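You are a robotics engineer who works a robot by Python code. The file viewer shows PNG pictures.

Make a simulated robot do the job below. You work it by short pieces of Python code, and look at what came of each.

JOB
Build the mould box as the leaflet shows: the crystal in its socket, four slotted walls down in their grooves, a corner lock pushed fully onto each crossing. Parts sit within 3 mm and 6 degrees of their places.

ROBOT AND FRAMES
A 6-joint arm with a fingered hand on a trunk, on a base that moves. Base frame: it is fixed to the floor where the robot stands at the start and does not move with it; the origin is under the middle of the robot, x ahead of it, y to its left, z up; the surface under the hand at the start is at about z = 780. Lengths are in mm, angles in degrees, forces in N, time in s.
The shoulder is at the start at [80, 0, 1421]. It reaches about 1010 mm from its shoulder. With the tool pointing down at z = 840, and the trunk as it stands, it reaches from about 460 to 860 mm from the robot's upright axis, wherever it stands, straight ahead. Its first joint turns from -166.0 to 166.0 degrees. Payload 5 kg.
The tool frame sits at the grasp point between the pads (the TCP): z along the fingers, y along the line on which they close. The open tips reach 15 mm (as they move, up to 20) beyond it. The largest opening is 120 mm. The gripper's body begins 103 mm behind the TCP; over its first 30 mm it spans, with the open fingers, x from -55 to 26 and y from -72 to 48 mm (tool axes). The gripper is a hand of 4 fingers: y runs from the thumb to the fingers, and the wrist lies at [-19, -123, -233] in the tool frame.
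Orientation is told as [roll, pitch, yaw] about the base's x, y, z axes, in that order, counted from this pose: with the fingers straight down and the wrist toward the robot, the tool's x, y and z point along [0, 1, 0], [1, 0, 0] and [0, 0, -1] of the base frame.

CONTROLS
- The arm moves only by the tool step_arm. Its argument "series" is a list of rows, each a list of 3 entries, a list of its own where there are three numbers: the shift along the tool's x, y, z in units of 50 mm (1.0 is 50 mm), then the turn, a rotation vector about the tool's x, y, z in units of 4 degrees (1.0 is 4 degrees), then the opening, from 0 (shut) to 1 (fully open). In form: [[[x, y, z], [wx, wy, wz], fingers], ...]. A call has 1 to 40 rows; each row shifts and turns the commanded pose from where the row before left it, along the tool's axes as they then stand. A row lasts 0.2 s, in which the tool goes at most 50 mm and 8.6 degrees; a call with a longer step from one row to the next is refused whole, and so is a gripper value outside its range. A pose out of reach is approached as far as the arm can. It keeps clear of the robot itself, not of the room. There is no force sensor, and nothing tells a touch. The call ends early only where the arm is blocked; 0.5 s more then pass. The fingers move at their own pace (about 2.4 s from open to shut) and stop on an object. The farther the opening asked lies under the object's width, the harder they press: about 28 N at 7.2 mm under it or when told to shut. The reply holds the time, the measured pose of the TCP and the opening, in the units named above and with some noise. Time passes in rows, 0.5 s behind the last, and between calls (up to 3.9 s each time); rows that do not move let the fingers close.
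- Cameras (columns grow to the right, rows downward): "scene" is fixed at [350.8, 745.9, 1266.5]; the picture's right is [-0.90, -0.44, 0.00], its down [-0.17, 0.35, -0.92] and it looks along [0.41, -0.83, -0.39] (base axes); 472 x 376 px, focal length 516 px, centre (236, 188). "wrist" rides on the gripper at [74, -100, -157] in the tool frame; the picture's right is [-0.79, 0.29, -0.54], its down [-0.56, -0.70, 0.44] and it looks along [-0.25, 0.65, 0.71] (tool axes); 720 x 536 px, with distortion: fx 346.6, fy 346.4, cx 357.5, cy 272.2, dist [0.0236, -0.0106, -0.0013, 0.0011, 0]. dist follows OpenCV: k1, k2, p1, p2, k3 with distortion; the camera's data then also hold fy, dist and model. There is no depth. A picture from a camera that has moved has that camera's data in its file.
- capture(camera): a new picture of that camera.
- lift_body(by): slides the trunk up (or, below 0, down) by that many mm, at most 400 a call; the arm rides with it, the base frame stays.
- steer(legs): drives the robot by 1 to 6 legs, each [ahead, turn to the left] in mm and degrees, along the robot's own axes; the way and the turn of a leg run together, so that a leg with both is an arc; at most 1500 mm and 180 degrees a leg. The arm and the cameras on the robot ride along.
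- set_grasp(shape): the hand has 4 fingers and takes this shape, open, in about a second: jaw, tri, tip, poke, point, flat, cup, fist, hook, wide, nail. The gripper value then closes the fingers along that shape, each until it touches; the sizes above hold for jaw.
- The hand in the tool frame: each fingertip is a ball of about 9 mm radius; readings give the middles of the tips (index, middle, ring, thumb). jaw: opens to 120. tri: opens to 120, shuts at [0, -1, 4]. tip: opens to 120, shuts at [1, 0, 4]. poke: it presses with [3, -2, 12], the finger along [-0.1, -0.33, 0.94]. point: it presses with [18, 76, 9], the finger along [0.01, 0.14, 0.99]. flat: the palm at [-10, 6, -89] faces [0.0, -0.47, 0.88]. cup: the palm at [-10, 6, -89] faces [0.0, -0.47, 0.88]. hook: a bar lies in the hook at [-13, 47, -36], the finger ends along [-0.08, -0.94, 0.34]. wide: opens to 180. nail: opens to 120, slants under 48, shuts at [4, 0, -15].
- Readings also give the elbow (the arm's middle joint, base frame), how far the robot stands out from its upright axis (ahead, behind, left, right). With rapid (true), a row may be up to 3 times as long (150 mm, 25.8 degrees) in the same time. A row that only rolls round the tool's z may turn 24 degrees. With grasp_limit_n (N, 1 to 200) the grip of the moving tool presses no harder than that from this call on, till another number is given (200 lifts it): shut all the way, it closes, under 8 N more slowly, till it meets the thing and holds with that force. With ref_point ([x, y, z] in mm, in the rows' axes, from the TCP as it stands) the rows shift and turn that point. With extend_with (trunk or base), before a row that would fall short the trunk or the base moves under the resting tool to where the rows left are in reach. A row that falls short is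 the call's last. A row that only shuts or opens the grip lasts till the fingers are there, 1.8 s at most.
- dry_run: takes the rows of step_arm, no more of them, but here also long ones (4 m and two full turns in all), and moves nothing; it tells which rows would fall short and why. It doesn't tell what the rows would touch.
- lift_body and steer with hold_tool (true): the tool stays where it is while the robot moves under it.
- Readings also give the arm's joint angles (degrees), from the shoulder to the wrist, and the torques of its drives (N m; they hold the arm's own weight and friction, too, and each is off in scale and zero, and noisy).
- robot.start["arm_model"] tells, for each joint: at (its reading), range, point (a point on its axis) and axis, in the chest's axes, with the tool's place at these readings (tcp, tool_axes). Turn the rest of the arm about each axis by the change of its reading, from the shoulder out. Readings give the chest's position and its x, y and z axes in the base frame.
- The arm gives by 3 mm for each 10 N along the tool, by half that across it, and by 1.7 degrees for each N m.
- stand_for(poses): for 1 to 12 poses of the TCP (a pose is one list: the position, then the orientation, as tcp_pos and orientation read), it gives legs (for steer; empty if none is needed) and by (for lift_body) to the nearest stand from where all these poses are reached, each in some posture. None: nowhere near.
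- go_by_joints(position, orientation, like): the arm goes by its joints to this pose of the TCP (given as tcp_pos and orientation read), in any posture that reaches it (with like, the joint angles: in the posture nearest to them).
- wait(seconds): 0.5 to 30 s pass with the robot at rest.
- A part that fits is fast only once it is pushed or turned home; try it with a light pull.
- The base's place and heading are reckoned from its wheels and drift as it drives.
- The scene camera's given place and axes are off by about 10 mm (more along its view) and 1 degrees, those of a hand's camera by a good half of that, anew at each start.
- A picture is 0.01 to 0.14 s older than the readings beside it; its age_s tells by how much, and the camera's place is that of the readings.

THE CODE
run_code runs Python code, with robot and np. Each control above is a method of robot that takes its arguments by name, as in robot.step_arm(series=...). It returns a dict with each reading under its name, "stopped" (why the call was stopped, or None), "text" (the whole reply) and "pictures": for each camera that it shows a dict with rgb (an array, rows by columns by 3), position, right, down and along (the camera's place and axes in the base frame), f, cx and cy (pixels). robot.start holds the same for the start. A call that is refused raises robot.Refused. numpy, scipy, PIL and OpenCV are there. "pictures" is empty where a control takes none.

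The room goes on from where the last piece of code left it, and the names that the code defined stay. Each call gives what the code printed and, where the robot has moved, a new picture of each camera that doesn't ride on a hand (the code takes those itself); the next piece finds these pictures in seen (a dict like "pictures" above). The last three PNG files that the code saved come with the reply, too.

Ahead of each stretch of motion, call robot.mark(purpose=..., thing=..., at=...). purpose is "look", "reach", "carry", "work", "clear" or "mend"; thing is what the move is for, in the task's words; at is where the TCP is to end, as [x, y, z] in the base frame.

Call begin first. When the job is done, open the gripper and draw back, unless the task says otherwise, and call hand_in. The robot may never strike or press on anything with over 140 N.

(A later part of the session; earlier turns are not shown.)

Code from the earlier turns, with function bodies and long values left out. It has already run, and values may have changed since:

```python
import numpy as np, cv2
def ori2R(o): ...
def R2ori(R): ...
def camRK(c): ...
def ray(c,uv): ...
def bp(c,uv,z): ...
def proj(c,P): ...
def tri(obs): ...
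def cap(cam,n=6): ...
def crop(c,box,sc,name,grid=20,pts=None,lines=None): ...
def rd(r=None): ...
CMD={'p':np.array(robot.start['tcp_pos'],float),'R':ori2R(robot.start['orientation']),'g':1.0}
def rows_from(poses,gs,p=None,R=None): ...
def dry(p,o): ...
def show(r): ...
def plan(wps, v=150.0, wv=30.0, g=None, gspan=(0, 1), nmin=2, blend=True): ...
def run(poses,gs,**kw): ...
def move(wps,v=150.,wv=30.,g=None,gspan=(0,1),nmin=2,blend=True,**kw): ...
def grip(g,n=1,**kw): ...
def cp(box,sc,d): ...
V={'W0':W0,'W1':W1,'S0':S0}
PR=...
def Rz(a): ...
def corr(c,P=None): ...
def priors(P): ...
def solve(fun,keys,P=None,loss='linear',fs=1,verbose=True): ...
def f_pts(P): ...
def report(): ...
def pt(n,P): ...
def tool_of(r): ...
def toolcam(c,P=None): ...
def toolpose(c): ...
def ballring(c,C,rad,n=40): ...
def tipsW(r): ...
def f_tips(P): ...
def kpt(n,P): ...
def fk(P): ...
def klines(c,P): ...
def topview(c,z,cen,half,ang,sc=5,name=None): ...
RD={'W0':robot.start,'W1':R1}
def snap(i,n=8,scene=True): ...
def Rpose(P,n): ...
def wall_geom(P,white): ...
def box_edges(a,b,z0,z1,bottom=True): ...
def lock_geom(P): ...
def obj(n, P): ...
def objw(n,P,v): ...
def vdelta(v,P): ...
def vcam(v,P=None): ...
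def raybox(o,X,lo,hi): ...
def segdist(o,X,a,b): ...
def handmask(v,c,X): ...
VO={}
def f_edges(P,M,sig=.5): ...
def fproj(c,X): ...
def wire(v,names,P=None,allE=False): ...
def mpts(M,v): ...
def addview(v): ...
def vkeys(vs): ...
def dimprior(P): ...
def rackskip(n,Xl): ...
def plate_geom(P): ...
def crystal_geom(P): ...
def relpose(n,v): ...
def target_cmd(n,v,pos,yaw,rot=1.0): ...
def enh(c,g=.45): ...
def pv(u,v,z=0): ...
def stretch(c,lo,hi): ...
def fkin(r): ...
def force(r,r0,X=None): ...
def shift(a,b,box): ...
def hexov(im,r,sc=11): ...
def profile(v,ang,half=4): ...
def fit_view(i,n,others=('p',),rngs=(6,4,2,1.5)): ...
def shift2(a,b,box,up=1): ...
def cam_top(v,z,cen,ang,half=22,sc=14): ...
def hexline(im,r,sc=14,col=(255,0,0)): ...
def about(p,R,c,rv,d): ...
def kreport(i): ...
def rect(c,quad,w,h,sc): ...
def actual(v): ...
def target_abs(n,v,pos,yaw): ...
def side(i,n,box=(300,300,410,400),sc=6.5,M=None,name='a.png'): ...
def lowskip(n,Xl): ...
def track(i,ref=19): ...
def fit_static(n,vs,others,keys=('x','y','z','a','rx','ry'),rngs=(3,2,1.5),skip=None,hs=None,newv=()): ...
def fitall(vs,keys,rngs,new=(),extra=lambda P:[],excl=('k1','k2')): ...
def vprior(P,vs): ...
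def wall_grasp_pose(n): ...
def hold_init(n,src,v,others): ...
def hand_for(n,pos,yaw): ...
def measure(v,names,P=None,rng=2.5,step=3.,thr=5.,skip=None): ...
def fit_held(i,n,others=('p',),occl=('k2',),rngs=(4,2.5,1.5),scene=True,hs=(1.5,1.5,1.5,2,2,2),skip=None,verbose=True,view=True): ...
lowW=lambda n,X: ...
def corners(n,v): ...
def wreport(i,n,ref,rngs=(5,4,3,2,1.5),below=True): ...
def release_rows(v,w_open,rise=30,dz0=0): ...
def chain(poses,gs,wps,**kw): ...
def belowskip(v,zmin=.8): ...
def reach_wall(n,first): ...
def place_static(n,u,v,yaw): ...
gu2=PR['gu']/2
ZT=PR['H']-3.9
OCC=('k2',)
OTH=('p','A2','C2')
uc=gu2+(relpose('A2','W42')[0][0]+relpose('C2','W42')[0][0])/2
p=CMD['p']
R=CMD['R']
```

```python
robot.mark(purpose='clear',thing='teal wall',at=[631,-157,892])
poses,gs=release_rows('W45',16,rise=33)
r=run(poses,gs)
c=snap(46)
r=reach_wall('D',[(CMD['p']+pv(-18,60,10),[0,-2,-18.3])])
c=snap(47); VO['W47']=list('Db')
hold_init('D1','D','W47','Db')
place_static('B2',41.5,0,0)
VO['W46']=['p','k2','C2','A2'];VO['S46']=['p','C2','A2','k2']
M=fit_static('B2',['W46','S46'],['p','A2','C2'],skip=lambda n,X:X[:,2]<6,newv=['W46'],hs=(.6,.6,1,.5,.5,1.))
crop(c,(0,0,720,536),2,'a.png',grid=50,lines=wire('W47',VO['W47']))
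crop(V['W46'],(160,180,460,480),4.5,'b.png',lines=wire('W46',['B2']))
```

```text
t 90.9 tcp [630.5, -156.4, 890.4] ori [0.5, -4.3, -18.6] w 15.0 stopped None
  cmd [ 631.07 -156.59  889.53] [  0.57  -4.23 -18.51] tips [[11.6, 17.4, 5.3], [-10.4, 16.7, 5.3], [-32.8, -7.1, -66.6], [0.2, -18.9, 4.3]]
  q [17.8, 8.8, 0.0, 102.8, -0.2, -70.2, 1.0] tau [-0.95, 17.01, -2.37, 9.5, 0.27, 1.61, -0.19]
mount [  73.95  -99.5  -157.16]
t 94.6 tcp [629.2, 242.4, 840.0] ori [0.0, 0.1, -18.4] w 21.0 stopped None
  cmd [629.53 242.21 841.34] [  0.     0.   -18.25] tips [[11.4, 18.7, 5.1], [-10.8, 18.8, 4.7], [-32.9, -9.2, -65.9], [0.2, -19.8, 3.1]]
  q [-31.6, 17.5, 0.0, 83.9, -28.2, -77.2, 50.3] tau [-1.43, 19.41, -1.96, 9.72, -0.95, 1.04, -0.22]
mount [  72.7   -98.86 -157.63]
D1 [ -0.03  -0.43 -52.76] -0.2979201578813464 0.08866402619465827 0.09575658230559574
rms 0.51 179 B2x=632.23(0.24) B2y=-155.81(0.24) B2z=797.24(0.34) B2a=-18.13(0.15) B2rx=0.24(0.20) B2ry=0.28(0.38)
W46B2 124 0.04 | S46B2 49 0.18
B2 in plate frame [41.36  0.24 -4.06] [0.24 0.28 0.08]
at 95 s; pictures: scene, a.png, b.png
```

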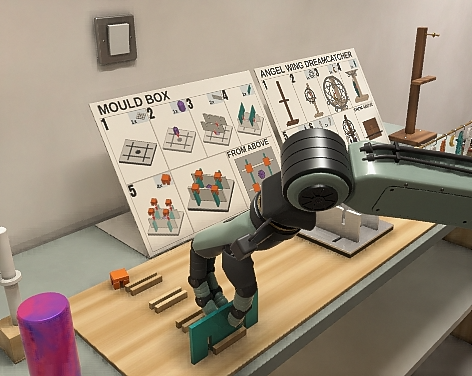

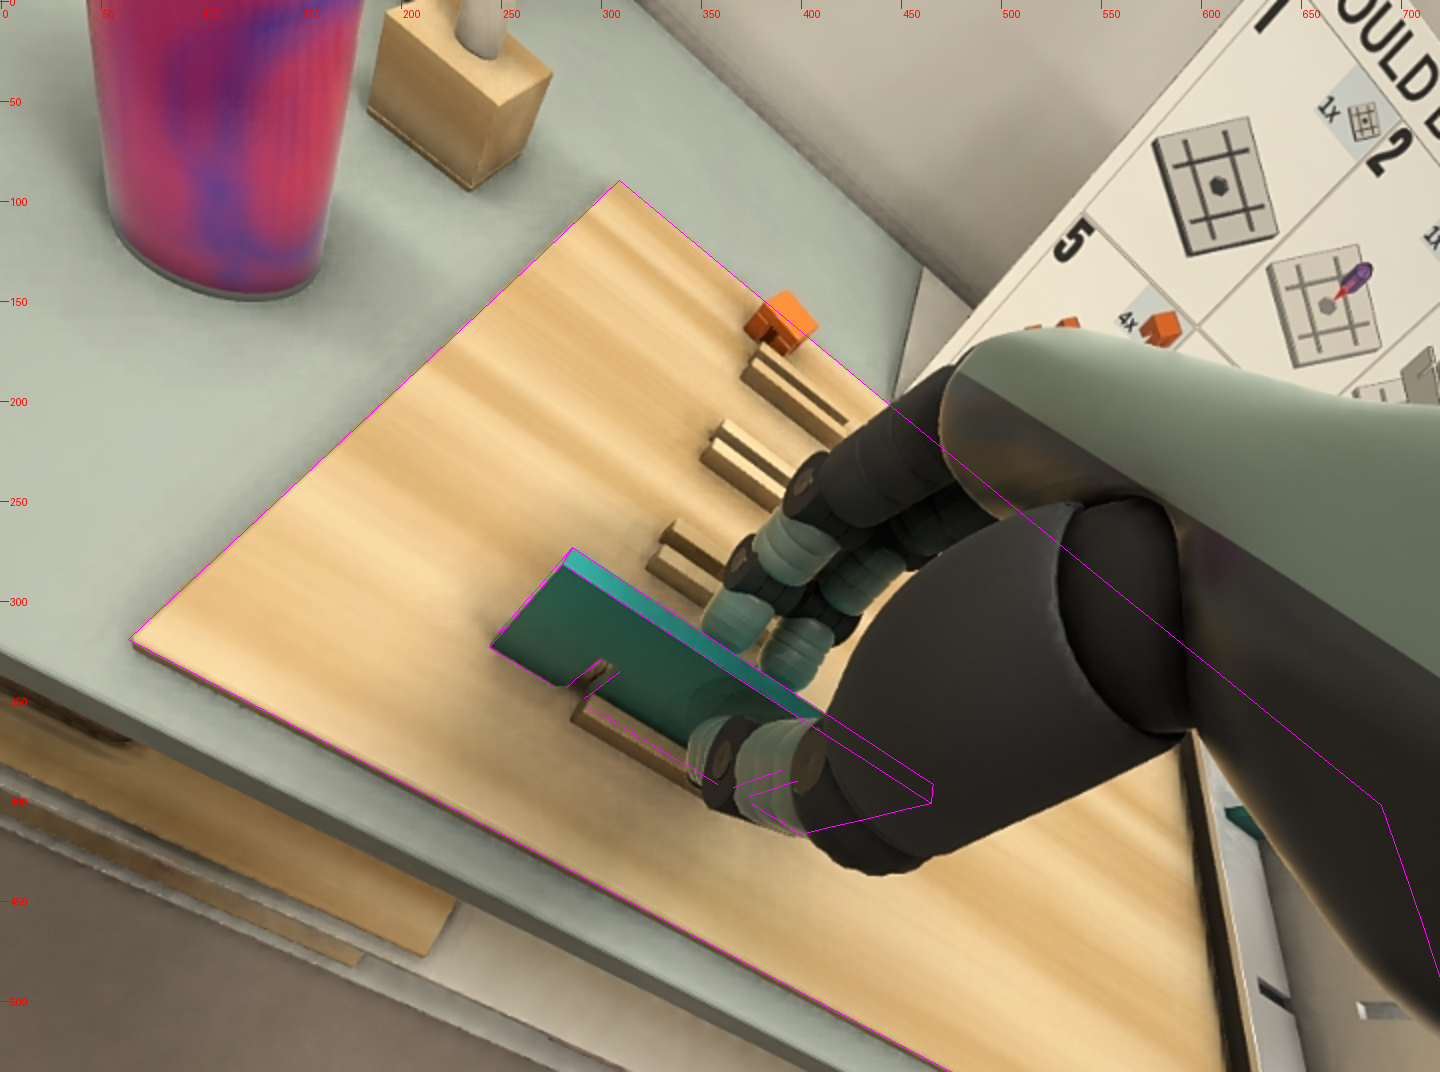

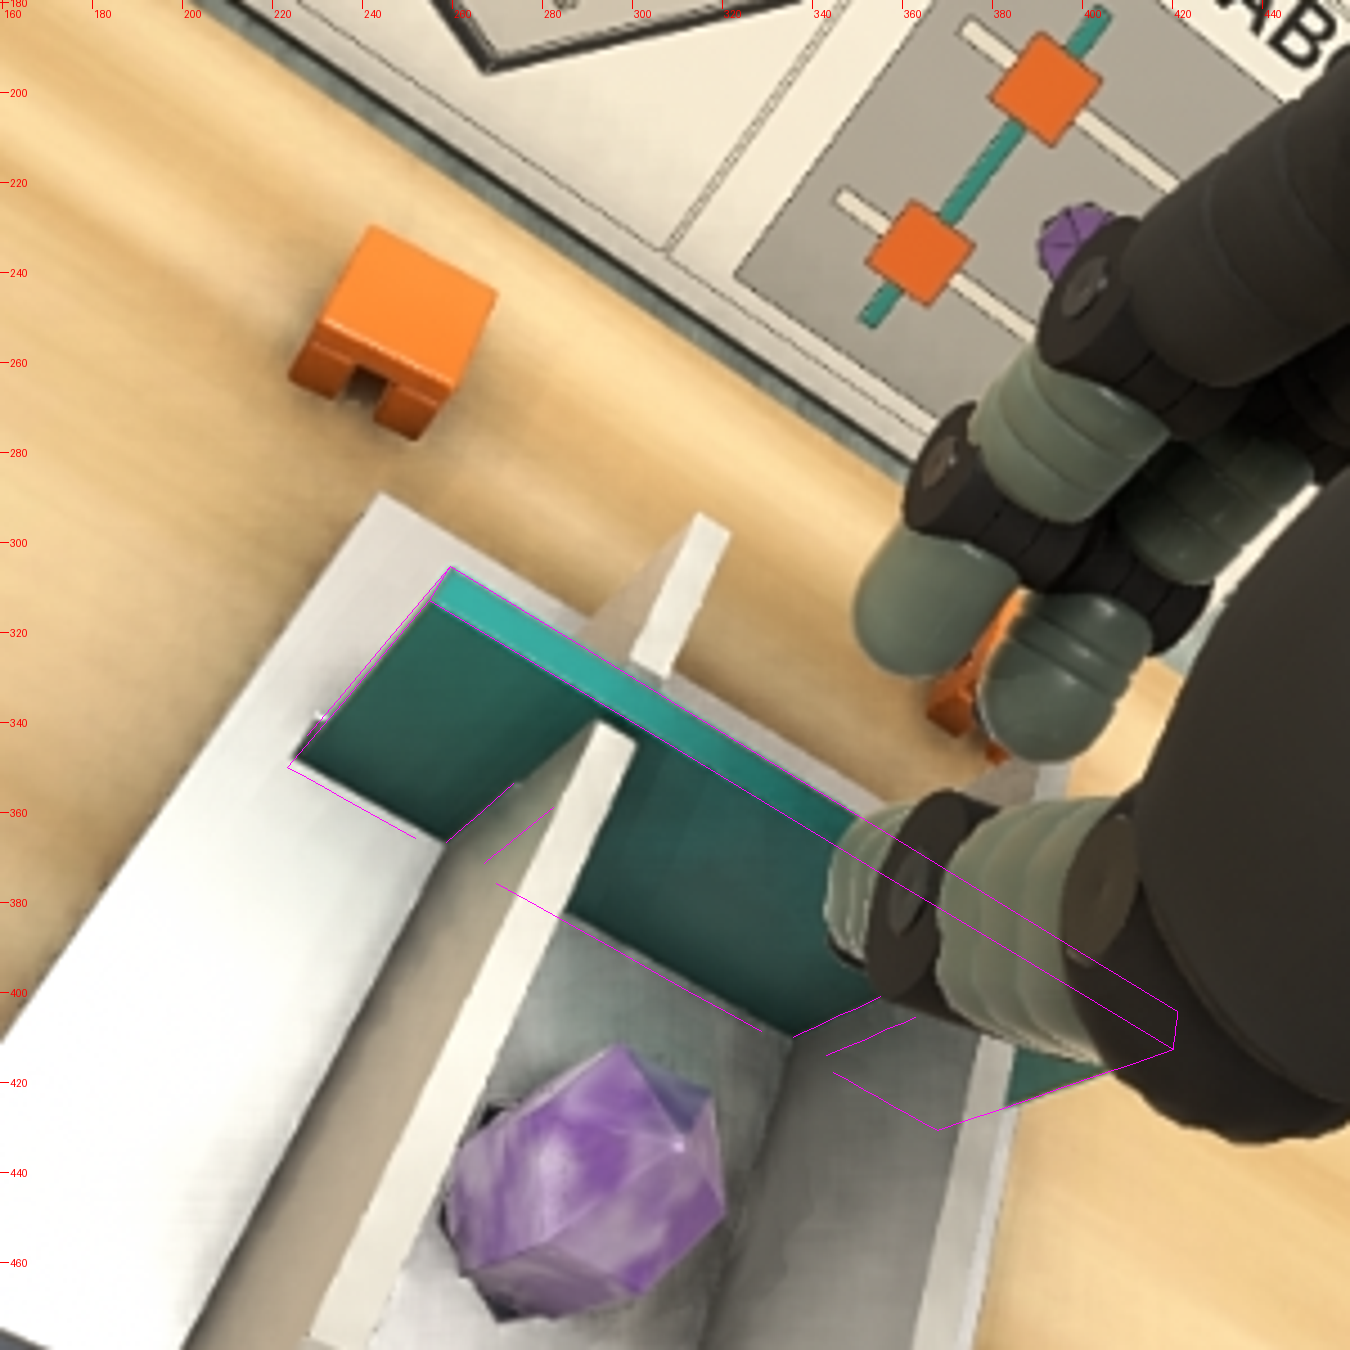

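```python
r=grip(0,2,grasp_limit_n=14)
PR.update(D1x=PR['D1x']-3.,D1ry=3.2,D1z=PR['D1z']+1)
un=-gu2-.3
pg,Rg=hand_for('D1',(un,0,ZT),0); print(pg,R2ori(Rg))
robot.mark(purpose='carry',thing='teal wall',at=[float(x) for x in pg+[0,0,-60]])
p0=CMD['p'];y0=PR['Da']
wps=[(p0+[0,0,22],[0,0,y0]),(p0+pv(0,-25,60),[0,0,y0]),(p0+pv(8,-130,92),[0,-1,y0]),(pg+pv(0,40,27),Rg),(pg+pv(0,0,9),Rg)]
poses,gs=plan(wps,v=160,wv=38); print(len(poses))
r=run(poses,gs); c=snap(48)
OTH=('p','A2','C2','B2');OCC=('k2',)
M=fit_held(48,'D1',others=OTH,occl=OCC,rngs=(6,5,4,3,2,1.5),hs=(5,3,2,5,5,8),skip=belowskip('W48')); corners('D1','W48')
crop(V['W48'],(160,220,460,500),5,'c.png',lines=wire('W48',['D1']),pts=mpts(M,'W48'))
```

```text
t 96.1 tcp [629.0, 242.5, 839.9] ori [0.0, 0.1, -18.3] w 4.2 stopped None
  cmd [629.53 242.21 841.34] [  0.     0.   -18.25] tips [[11.0, 8.9, 4.6], [-12.8, 9.4, 3.9], [-33.3, -8.2, -71.3], [0.7, -11.4, 3.0]]
  q [-31.6, 17.5, 0.0, 84.0, -28.2, -77.2, 50.3] tau [-0.87, 19.58, -1.75, 9.72, -0.92, 1.19, -0.16]
[ 552.96 -129.82  909.  ] [  0.3   -3.2  -18.32]
15
t 99.5 tcp [552.2, -131.8, 919.1] ori [0.2, -3.1, -18.3] w 4.1 stopped None
  cmd [ 552.96 -129.82  918.  ] [  0.3   -3.2  -18.32] tips [[10.6, 7.2, 3.4], [-12.8, 9.4, 3.9], [-33.2, -5.4, -78.3], [0.7, -11.4, 3.0]]
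  q [17.9, 0.0, 0.0, 118.9, -0.1, -78.9, 0.5] tau [-1.01, 13.32, -2.31, 9.04, 0.08, 1.9, -0.16]
mount [  72.33  -98.17 -156.99]
rms 0.41 658 D1x=-1.74(0.16) D1y=-0.25(0.13) D1z=-52.17(0.32) D1a=0.41(0.11) D1rx=0.34(0.16) D1ry=1.25(0.10) W48_0=0.22(0.12) W48_1=0.85(0.10) W48_2=-0.27(0.11) W48_3=-0.06(0.05) W48_4=-0.01(0.06) W48_5=0.06(0.03)
W48p 191 0.06 | W48A2 59 0.17 | W48C2 87 0.15 | W48B2 62 0.10 | W48D1 188 0.06 | S48D1 59 0.14
in plate frame [-40.03  -1.55  64.06] [ 0.58 -1.85  0.41]  hand-cmd [ 0.38 -1.92 -0.46]
bottom ends [array([-40.5 ,  60.75,  64.69]), array([-39.56, -63.86,  63.43])]
at 100 s; pictures: scene, c.png
```

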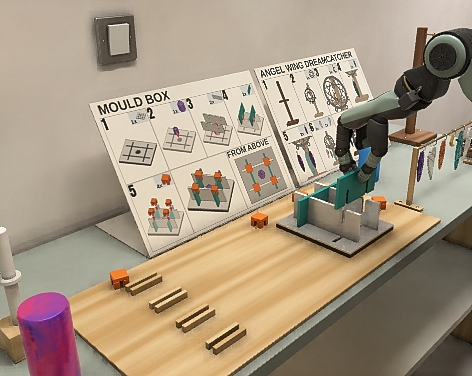

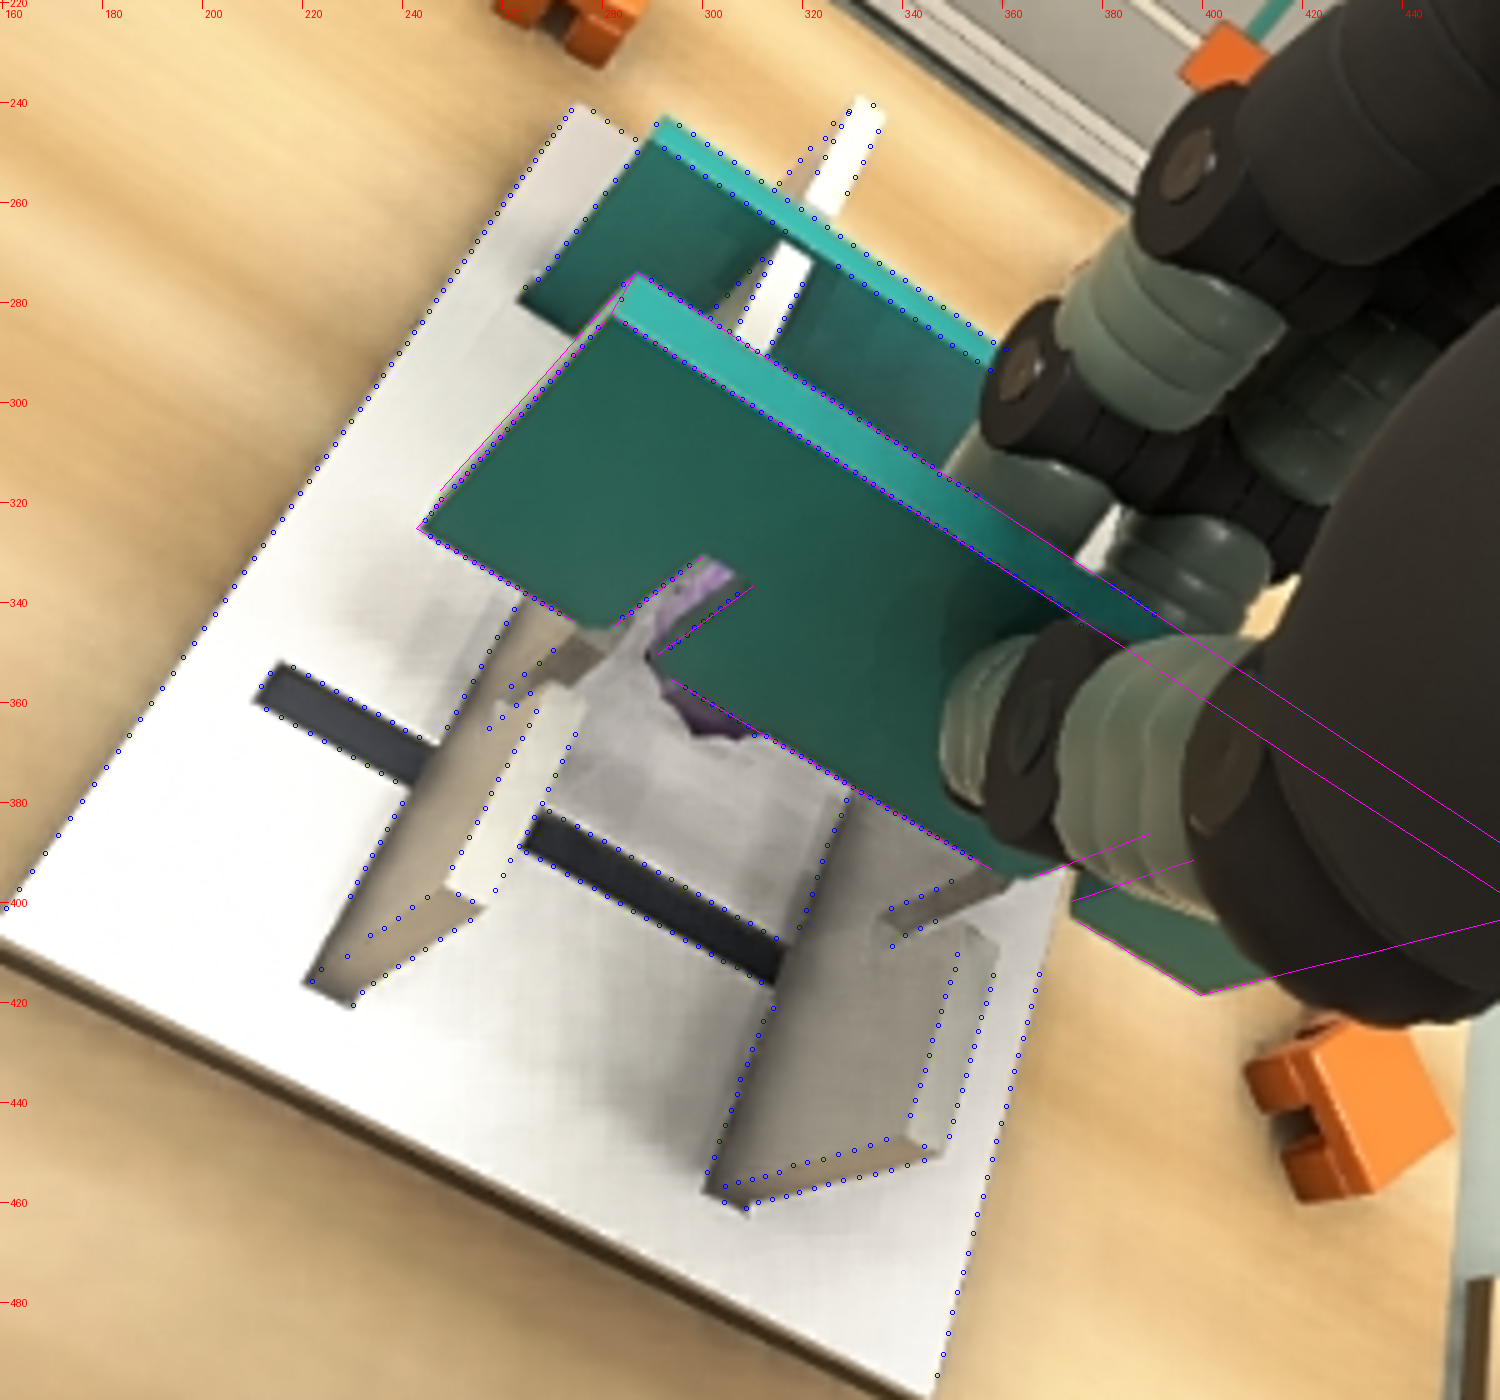

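```python
p,R=target_cmd('D1','W48',(un-.3,-0.2,ZT+2.5),0)
r=move([(p+[0,0,2],R),(p,R),(p+[0,0,-(ZT+2.5-30.5)],R)],v=35,wv=10)
c=snap(49); wreport(49,'D1','W48',rngs=(3,2,1.5))
```

```text
t 101.4 tcp [552.4, -128.3, 885.3] ori [-0.2, -1.5, -18.5] w 3.1 stopped None
  cmd [ 552.82 -127.77  884.46] [ -0.3   -1.36 -18.72] tips [[10.7, 8.2, 4.9], [-12.1, 7.5, 4.3], [-33.2, -5.4, -78.3], [0.7, -11.8, 3.0]]
  q [16.9, -0.8, 0.0, 114.5, -1.3, -75.2, 1.6] tau [-0.82, 11.82, -2.14, 9.28, 0.1, 1.64, -0.13]
mount [  73.94  -98.28 -155.89]
rms 0.44 576 D1x=-1.51(0.19) D1y=-0.59(0.14) D1z=-52.29(0.39) D1a=0.53(0.13) D1rx=-0.35(0.18) D1ry=0.58(0.10) W49_0=-0.10(0.08) W49_1=0.45(0.07) W49_2=0.94(0.12) W49_3=-0.00(0.06) W49_4=0.02(0.06) W49_5=0.05(0.04)
W49p 129 0.12 | W49A2 38 0.26 | W49C2 109 0.11 | W49B2 59 0.14 | W49D1 183 0.05 | S49D1 46 0.12
in plate frame [-42.33   1.53  30.56] [-0.6  -0.96  0.21]  hand-cmd [ 0.68  0.07 -0.29]
bottom ends [array([-42.55,  63.83,  29.91]), array([-42.11, -60.78,  31.21])]
force [ 1.57  0.06 -0.41]
at 101 s; pictures: scene, c.png
```

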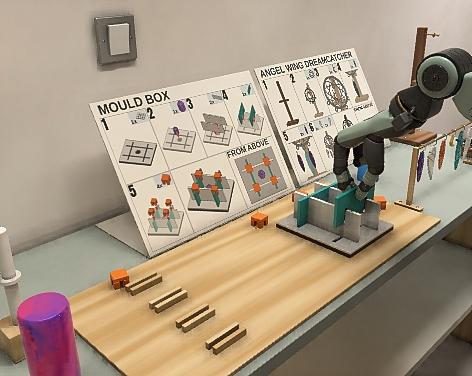

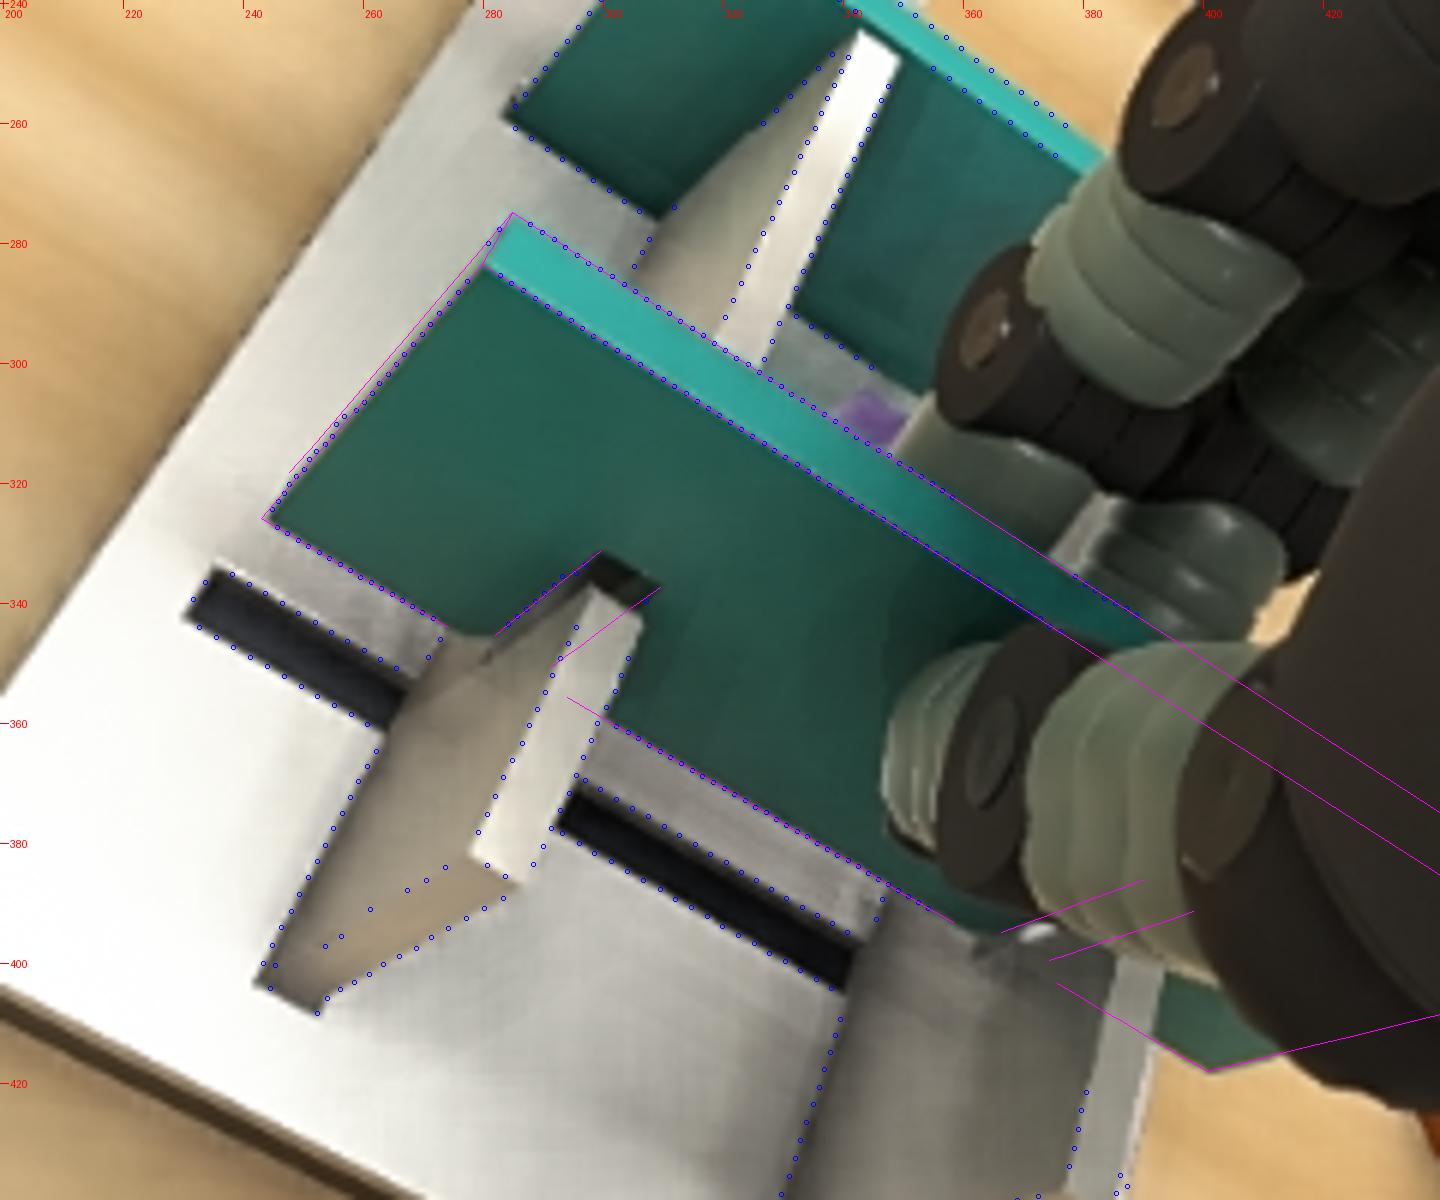

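```python
p,R=target_cmd('D1','W49',(un,-0.1,30),0)
r=run([(p+[0,0,z],R) for z in (0.3,-.5,-2.5,-5,-8.5,-13,-18,-23,-26.5,-28)],[0]*10)
c=snap(50); wreport(50,'D1','W49',rngs=(3,2,1.5))
```

```text
t 103.7 tcp [552.3, -131.4, 855.9] ori [0.2, -0.4, -19.1] w 3.3 stopped None
  cmd [ 553.1  -130.15  855.9 ] [  0.29  -0.39 -18.94] tips [[10.7, 8.2, 4.9], [-12.1, 7.5, 4.3], [-33.2, -5.4, -78.3], [0.7, -11.8, 3.0]]
  q [17.4, -1.0, 0.0, 110.2, -1.0, -71.8, 1.8] tau [-1.0, 12.15, -2.11, 9.69, -0.05, 1.7, -0.15]
mount [  73.94  -98.39 -157.93]
rms 0.64 526 D1x=-3.21(0.24) D1y=0.15(0.21) D1z=-51.74(0.50) D1a=0.58(0.22) D1rx=0.33(0.26) D1ry=1.84(0.18) W50_0=0.42(0.08) W50_1=0.44(0.07) W50_2=-0.21(0.13) W50_3=-0.49(0.07) W50_4=-0.04(0.07) W50_5=-0.01(0.04)
W50p 68 0.18 | W50A2 24 0.18 | W50C2 142 0.13 | W50B2 67 0.20 | W50D1 172 0.17 | S50D1 41 0.11
in plate frame [-43.23  -0.17   2.63] [ 0.08  1.13 -0.26]  hand-cmd [ 1.11 -0.38 -0.2 ]
bottom ends [array([-42.95,  62.14,   2.72]), array([-43.51, -62.48,   2.54])]
force [ 0.22  0.3  -0.94]
at 104 s; pictures: scene, c.png
```

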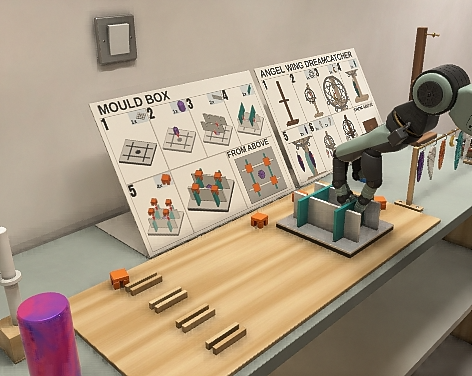

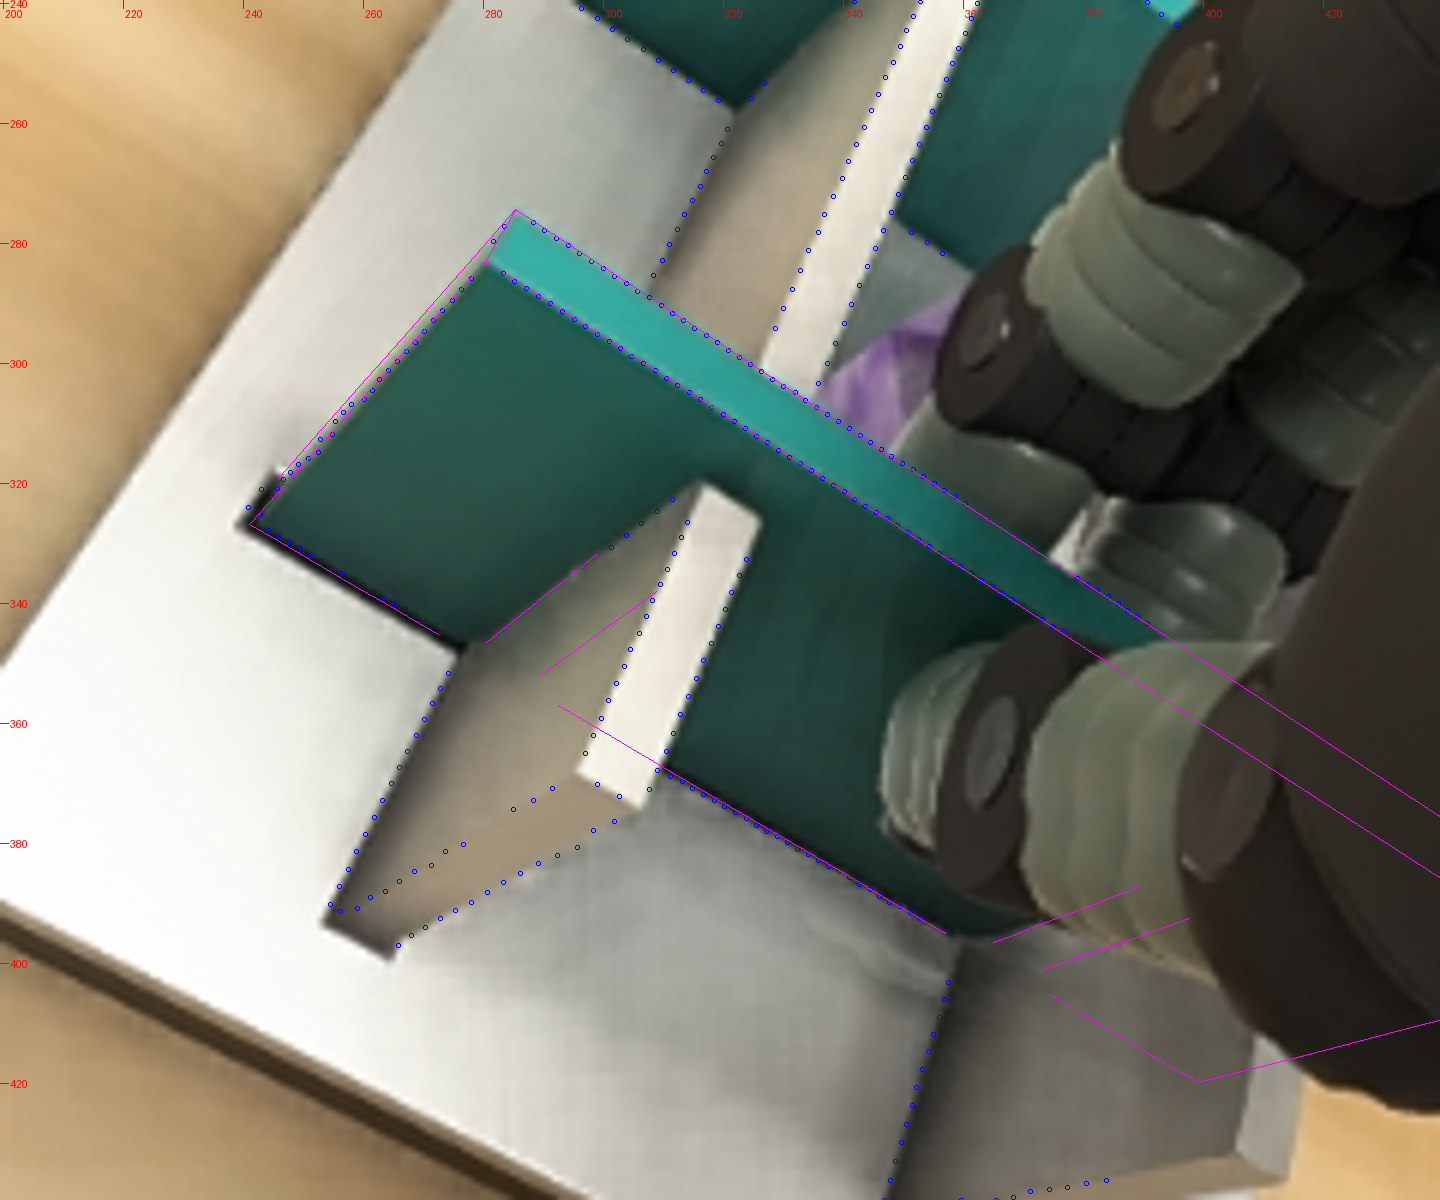

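```python
robot.mark(purpose='work',thing='teal wall',at=[553,-130,850])
p=CMD['p'];R=CMD['R']
r=run([(p+pv(*d),R) for d in [(.3,0,-.7),(.3,0,-2.2),(.3,0,-4.2),(.1,0,-7),(-.2,0,-11)]],[0]*5)
c=snap(51); PR.update(D1x=-2,D1y=-.3,D1ry=1.)
wreport(51,'D1','W50',rngs=(3,2,1.5))
```

```text
t 104.9 tcp [552.1, -129.5, 852.3] ori [0.1, -0.8, -19.1] w 2.6 stopped None
  cmd [ 552.91 -130.09  844.9 ] [  0.29  -0.39 -18.94] tips [[10.7, 8.2, 4.9], [-12.1, 7.5, 4.3], [-33.2, -5.4, -78.3], [-0.1, -11.6, 2.7]]
  q [17.2, -1.2, 0.0, 109.4, -1.1, -70.5, 2.0] tau [0.31, 6.96, -2.01, 4.83, -0.64, 0.44, -0.35]
mount [  73.57  -96.64 -156.84]
rms 0.6 493 D1x=-2.87(0.51) D1y=-1.42(0.17) D1z=-51.24(0.57) D1a=0.71(0.19) D1rx=-1.52(0.23) D1ry=1.65(0.58) W51_0=0.24(0.08) W51_1=0.38(0.06) W51_2=-0.10(0.12) W51_3=-0.50(0.06) W51_4=-0.10(0.08) W51_5=0.17(0.04)
W51p 93 0.18 | W51A2 20 0.13 | W51C2 146 0.12 | W51B2 68 0.17 | W51D1 120 0.07 | S51D1 34 0.16
in plate frame [-42.42  -0.5   -1.82] [-1.77  0.63 -0.08]  hand-cmd [1.9  0.66 5.85]
bottom ends [array([-42.35,  61.77,  -3.75]), array([-42.49, -62.78,   0.11])]
force [-0.36  1.82 10.71]
at 105 s; pictures: scene, c.png
```

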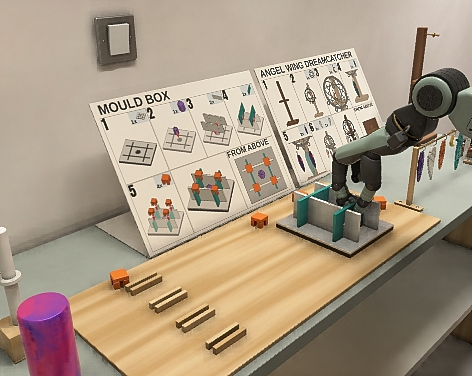

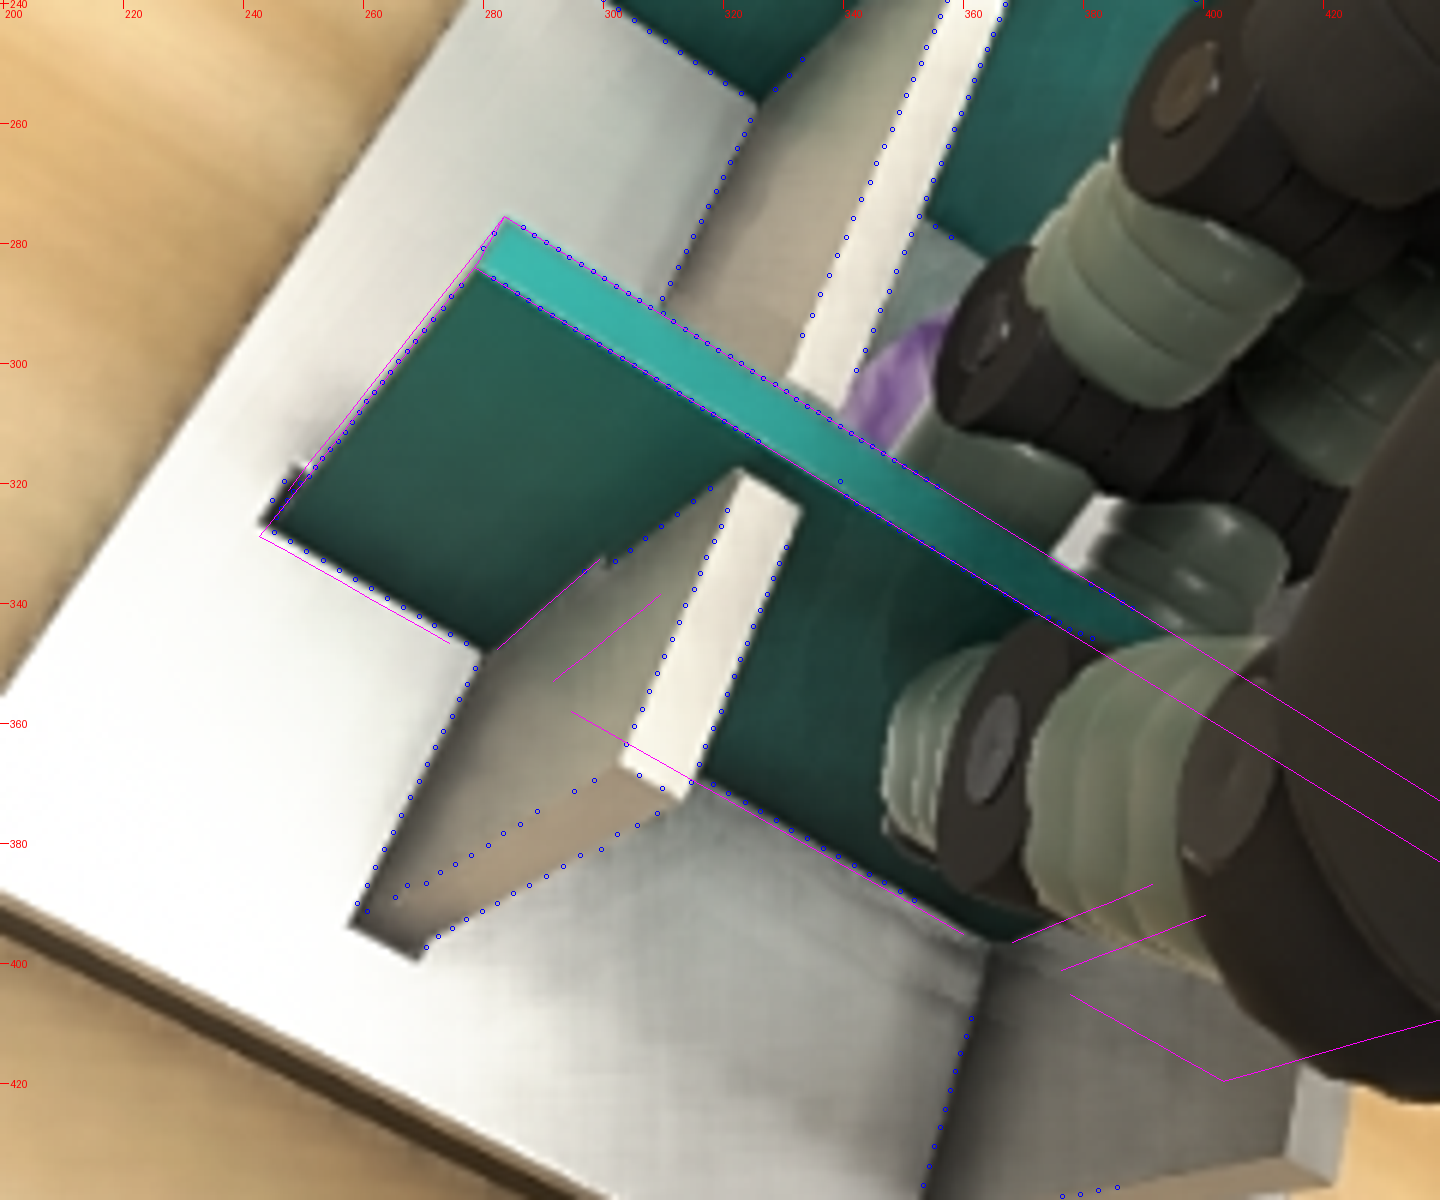

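```python
import inspect
p0=CMD['p'].copy(); R=CMD['R']
tgt=p0+pv(0.7,1.4,0); tgt[2]=846.5
robot.mark(purpose='work',thing='near slotted wall: seat it in its groove',at=[float(x) for x in tgt])
a=p0.copy(); a[2]=849; b=p0.copy(); b[2]=852
c=b+pv(0.7,1.4,0); d=c.copy(); d[2]=850; e=c.copy(); e[2]=848; f=c.copy(); f[2]=846.5
r=run([(x,R) for x in (a,b,c,c,d,e,f)],[0]*7)
snap(52); wreport(52,'D1','W50')
```

```text
t 106.5 tcp [552.6, -129.2, 852.3] ori [0.0, -0.7, -19.2] w 2.3 stopped None
  cmd [ 554.01 -128.98  846.5 ] [  0.29  -0.39 -18.94] tips [[10.7, 8.2, 4.9], [-12.1, 7.5, 4.3], [-33.2, -5.4, -78.3], [-0.1, -11.6, 2.7]]
  q [17.1, -1.1, 0.0, 109.3, -1.2, -70.7, 2.1] tau [-1.09, 8.58, -2.36, 5.49, -0.01, 0.91, -0.19]
mount [  72.76  -98.71 -156.92]
rms 0.59 497 D1x=-2.38(0.48) D1y=-1.64(0.18) D1z=-51.69(0.56) D1a=0.91(0.19) D1rx=-1.50(0.24) D1ry=1.32(0.57) W52_0=1.40(0.07) W52_1=-0.18(0.06) W52_2=0.17(0.12) W52_3=-0.33(0.06) W52_4=-0.07(0.07) W52_5=0.09(0.03)
W52p 93 0.16 | W52A2 20 0.16 | W52C2 148 0.09 | W52B2 67 0.12 | W52D1 122 0.07 | S52D1 35 0.18
in plate frame [-41.99  -0.28  -2.02] [-1.56  0.43  0.17]  hand-cmd [ 0.93 -0.21  4.5 ]
bottom ends [array([-42.19,  62.  ,  -3.72]), array([-41.79, -62.57,  -0.32])]
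force [-1.72 -0.59  9.68]
at 107 s; pictures: scene, c.png
```

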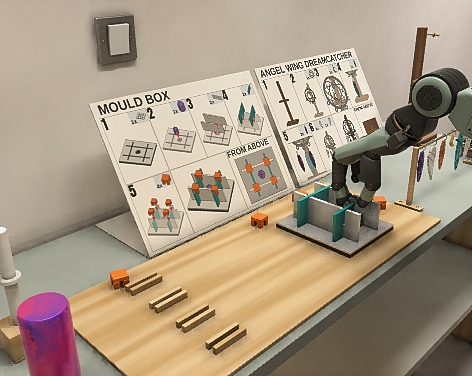

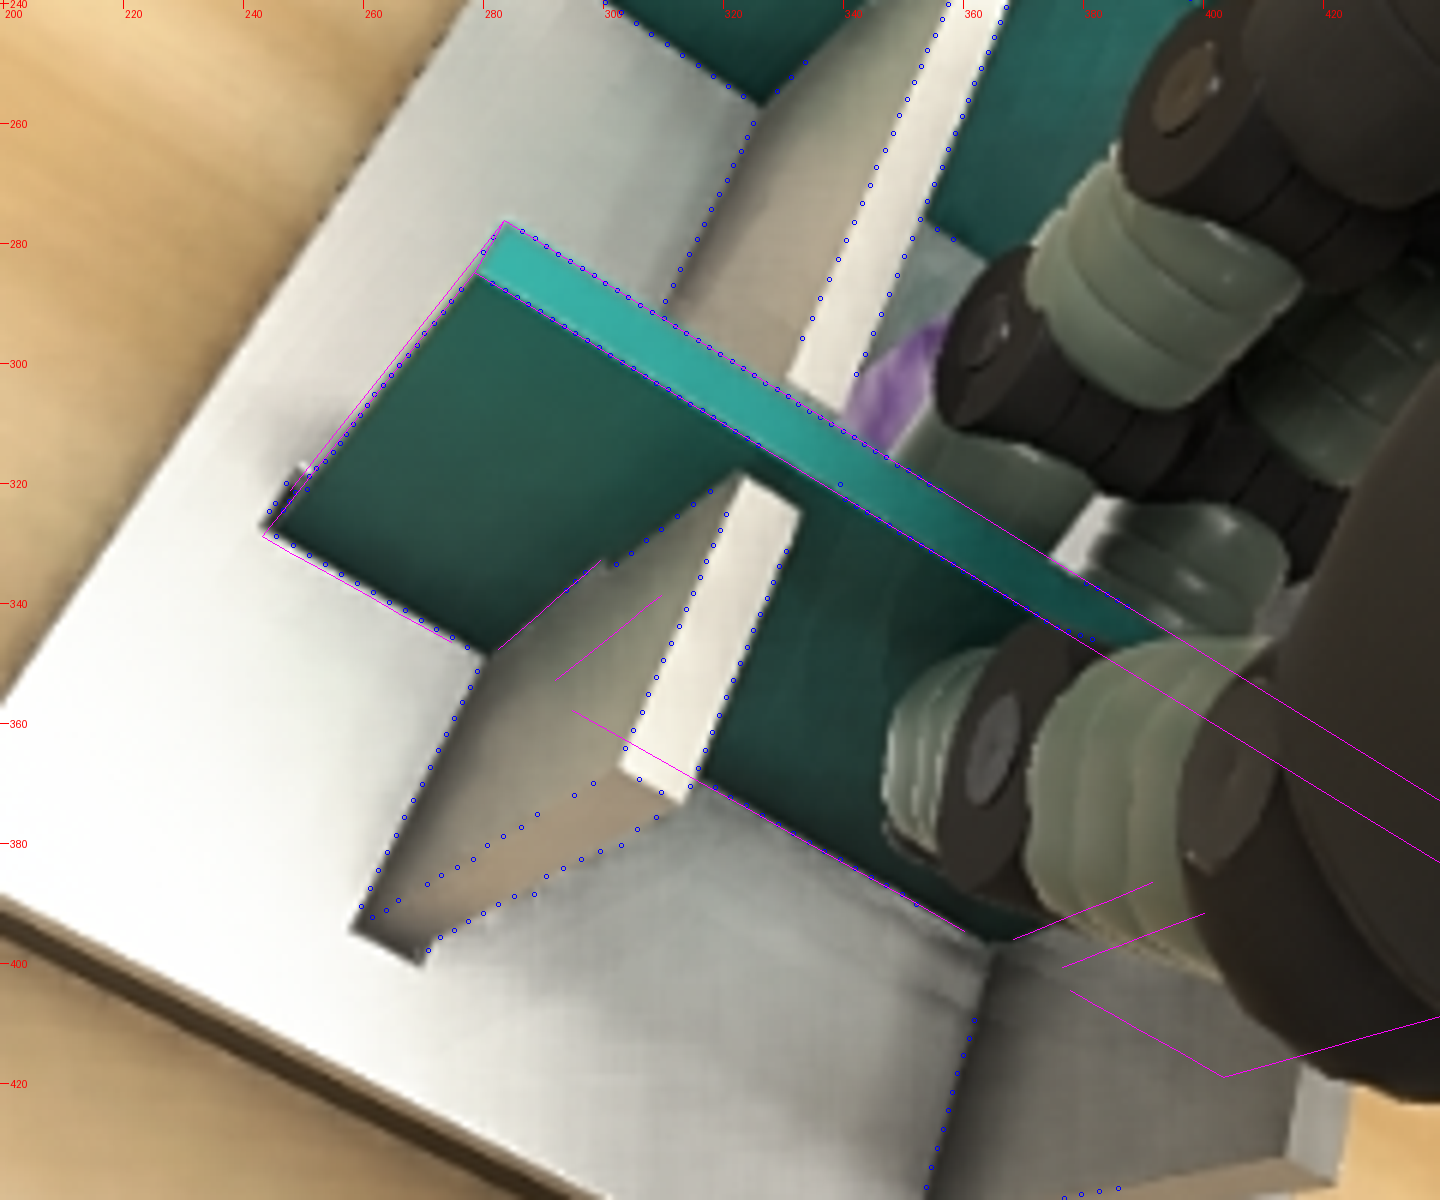

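```python
for k in ('W45','W46','W48','W49','W50','W51','W52'):
    r=RD[k]; print(k,r['tcp_pos'],r['orientation'],r['joint torques'])
def wrench(r,r0):
    ax,ps,tcp=fkin(r); X=tcp+[0,0,-25]
    J=np.cross(ax,(X-ps)/1000); d=np.array(r['joint torques'])-r0['joint torques']
    Rp=Rz(PR['pa'])
    A=np.c_[J@Rp,ax@Rp[:,0]]
    w=1/np.array([.5,.6,1e6,.5,.2,.15,.1])
    x=np.linalg.lstsq(A*w[:,None],-d*w,rcond=None)[0]
    return x,A@x+d,A
for k in ('W51','W52'):
    for k0 in ('W49','W50'):
        x,res,A=wrench(RD[k],RD[k0]); print(k,k0,x,res)
print(A)
crop(V['S52'],(265,165,405,265),10,'s.png',lines=wire('S52',['D1']))
crop(V['S52'],(265,165,405,265),10,'s2.png')
crop(V['W52'],(200,100,560,500),3,'c.png')
```

```text
W45 [630.9, -156.9, 852.0] [0.5, -4.5, -18.6] [-0.01, 12.53, -2.1, 7.75, -0.24, 0.96, -0.32]
W46 [630.5, -156.4, 890.4] [0.5, -4.3, -18.6] [-0.95, 17.01, -2.37, 9.5, 0.27, 1.61, -0.19]
W48 [552.2, -131.8, 919.1] [0.2, -3.1, -18.3] [-1.01, 13.32, -2.31, 9.04, 0.08, 1.9, -0.16]
W49 [552.4, -128.3, 885.3] [-0.2, -1.5, -18.5] [-0.82, 11.82, -2.14, 9.28, 0.1, 1.64, -0.13]
W50 [552.3, -131.4, 855.9] [0.2, -0.4, -19.1] [-1.0, 12.15, -2.11, 9.69, -0.05, 1.7, -0.15]
W51 [552.1, -129.5, 852.3] [0.1, -0.8, -19.1] [0.31, 6.96, -2.01, 4.83, -0.64, 0.44, -0.35]
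W52 [552.6, -129.2, 852.3] [0.0, -0.7, -19.2] [-1.09, 8.58, -2.36, 5.49, -0.01, 0.91, -0.19]
W51 W49 [-0.12  2.26  9.76 -0.04] [ 0.02 -0.11  0.13  0.04  0.01  0.01 -0.  ]
W51 W50 [-0.34  2.24 10.71 -0.13] [ 0.2  -0.1   0.1   0.03  0.08  0.02 -0.03]
W52 W49 [-1.5  -0.4   8.73  0.03] [-0.11  0.15 -0.22 -0.05 -0.05 -0.02  0.02]
W52 W50 [-1.72 -0.42  9.68 -0.06] [ 0.07  0.16 -0.25 -0.07  0.03 -0.02 -0.01]
[[ 0.03 -0.49 -0.    0.  ]
 [ 0.6   0.01  0.49  0.02]
 [ 0.    0.    0.    0.  ]
 [ 0.19  0.    0.46  0.02]
 [-0.01  0.28  0.01  0.95]
 [ 0.26  0.01  0.13  0.01]
 [ 0.02  0.06  0.01  0.61]]
at 107 s; pictures: s.png, s2.png, c.png
```

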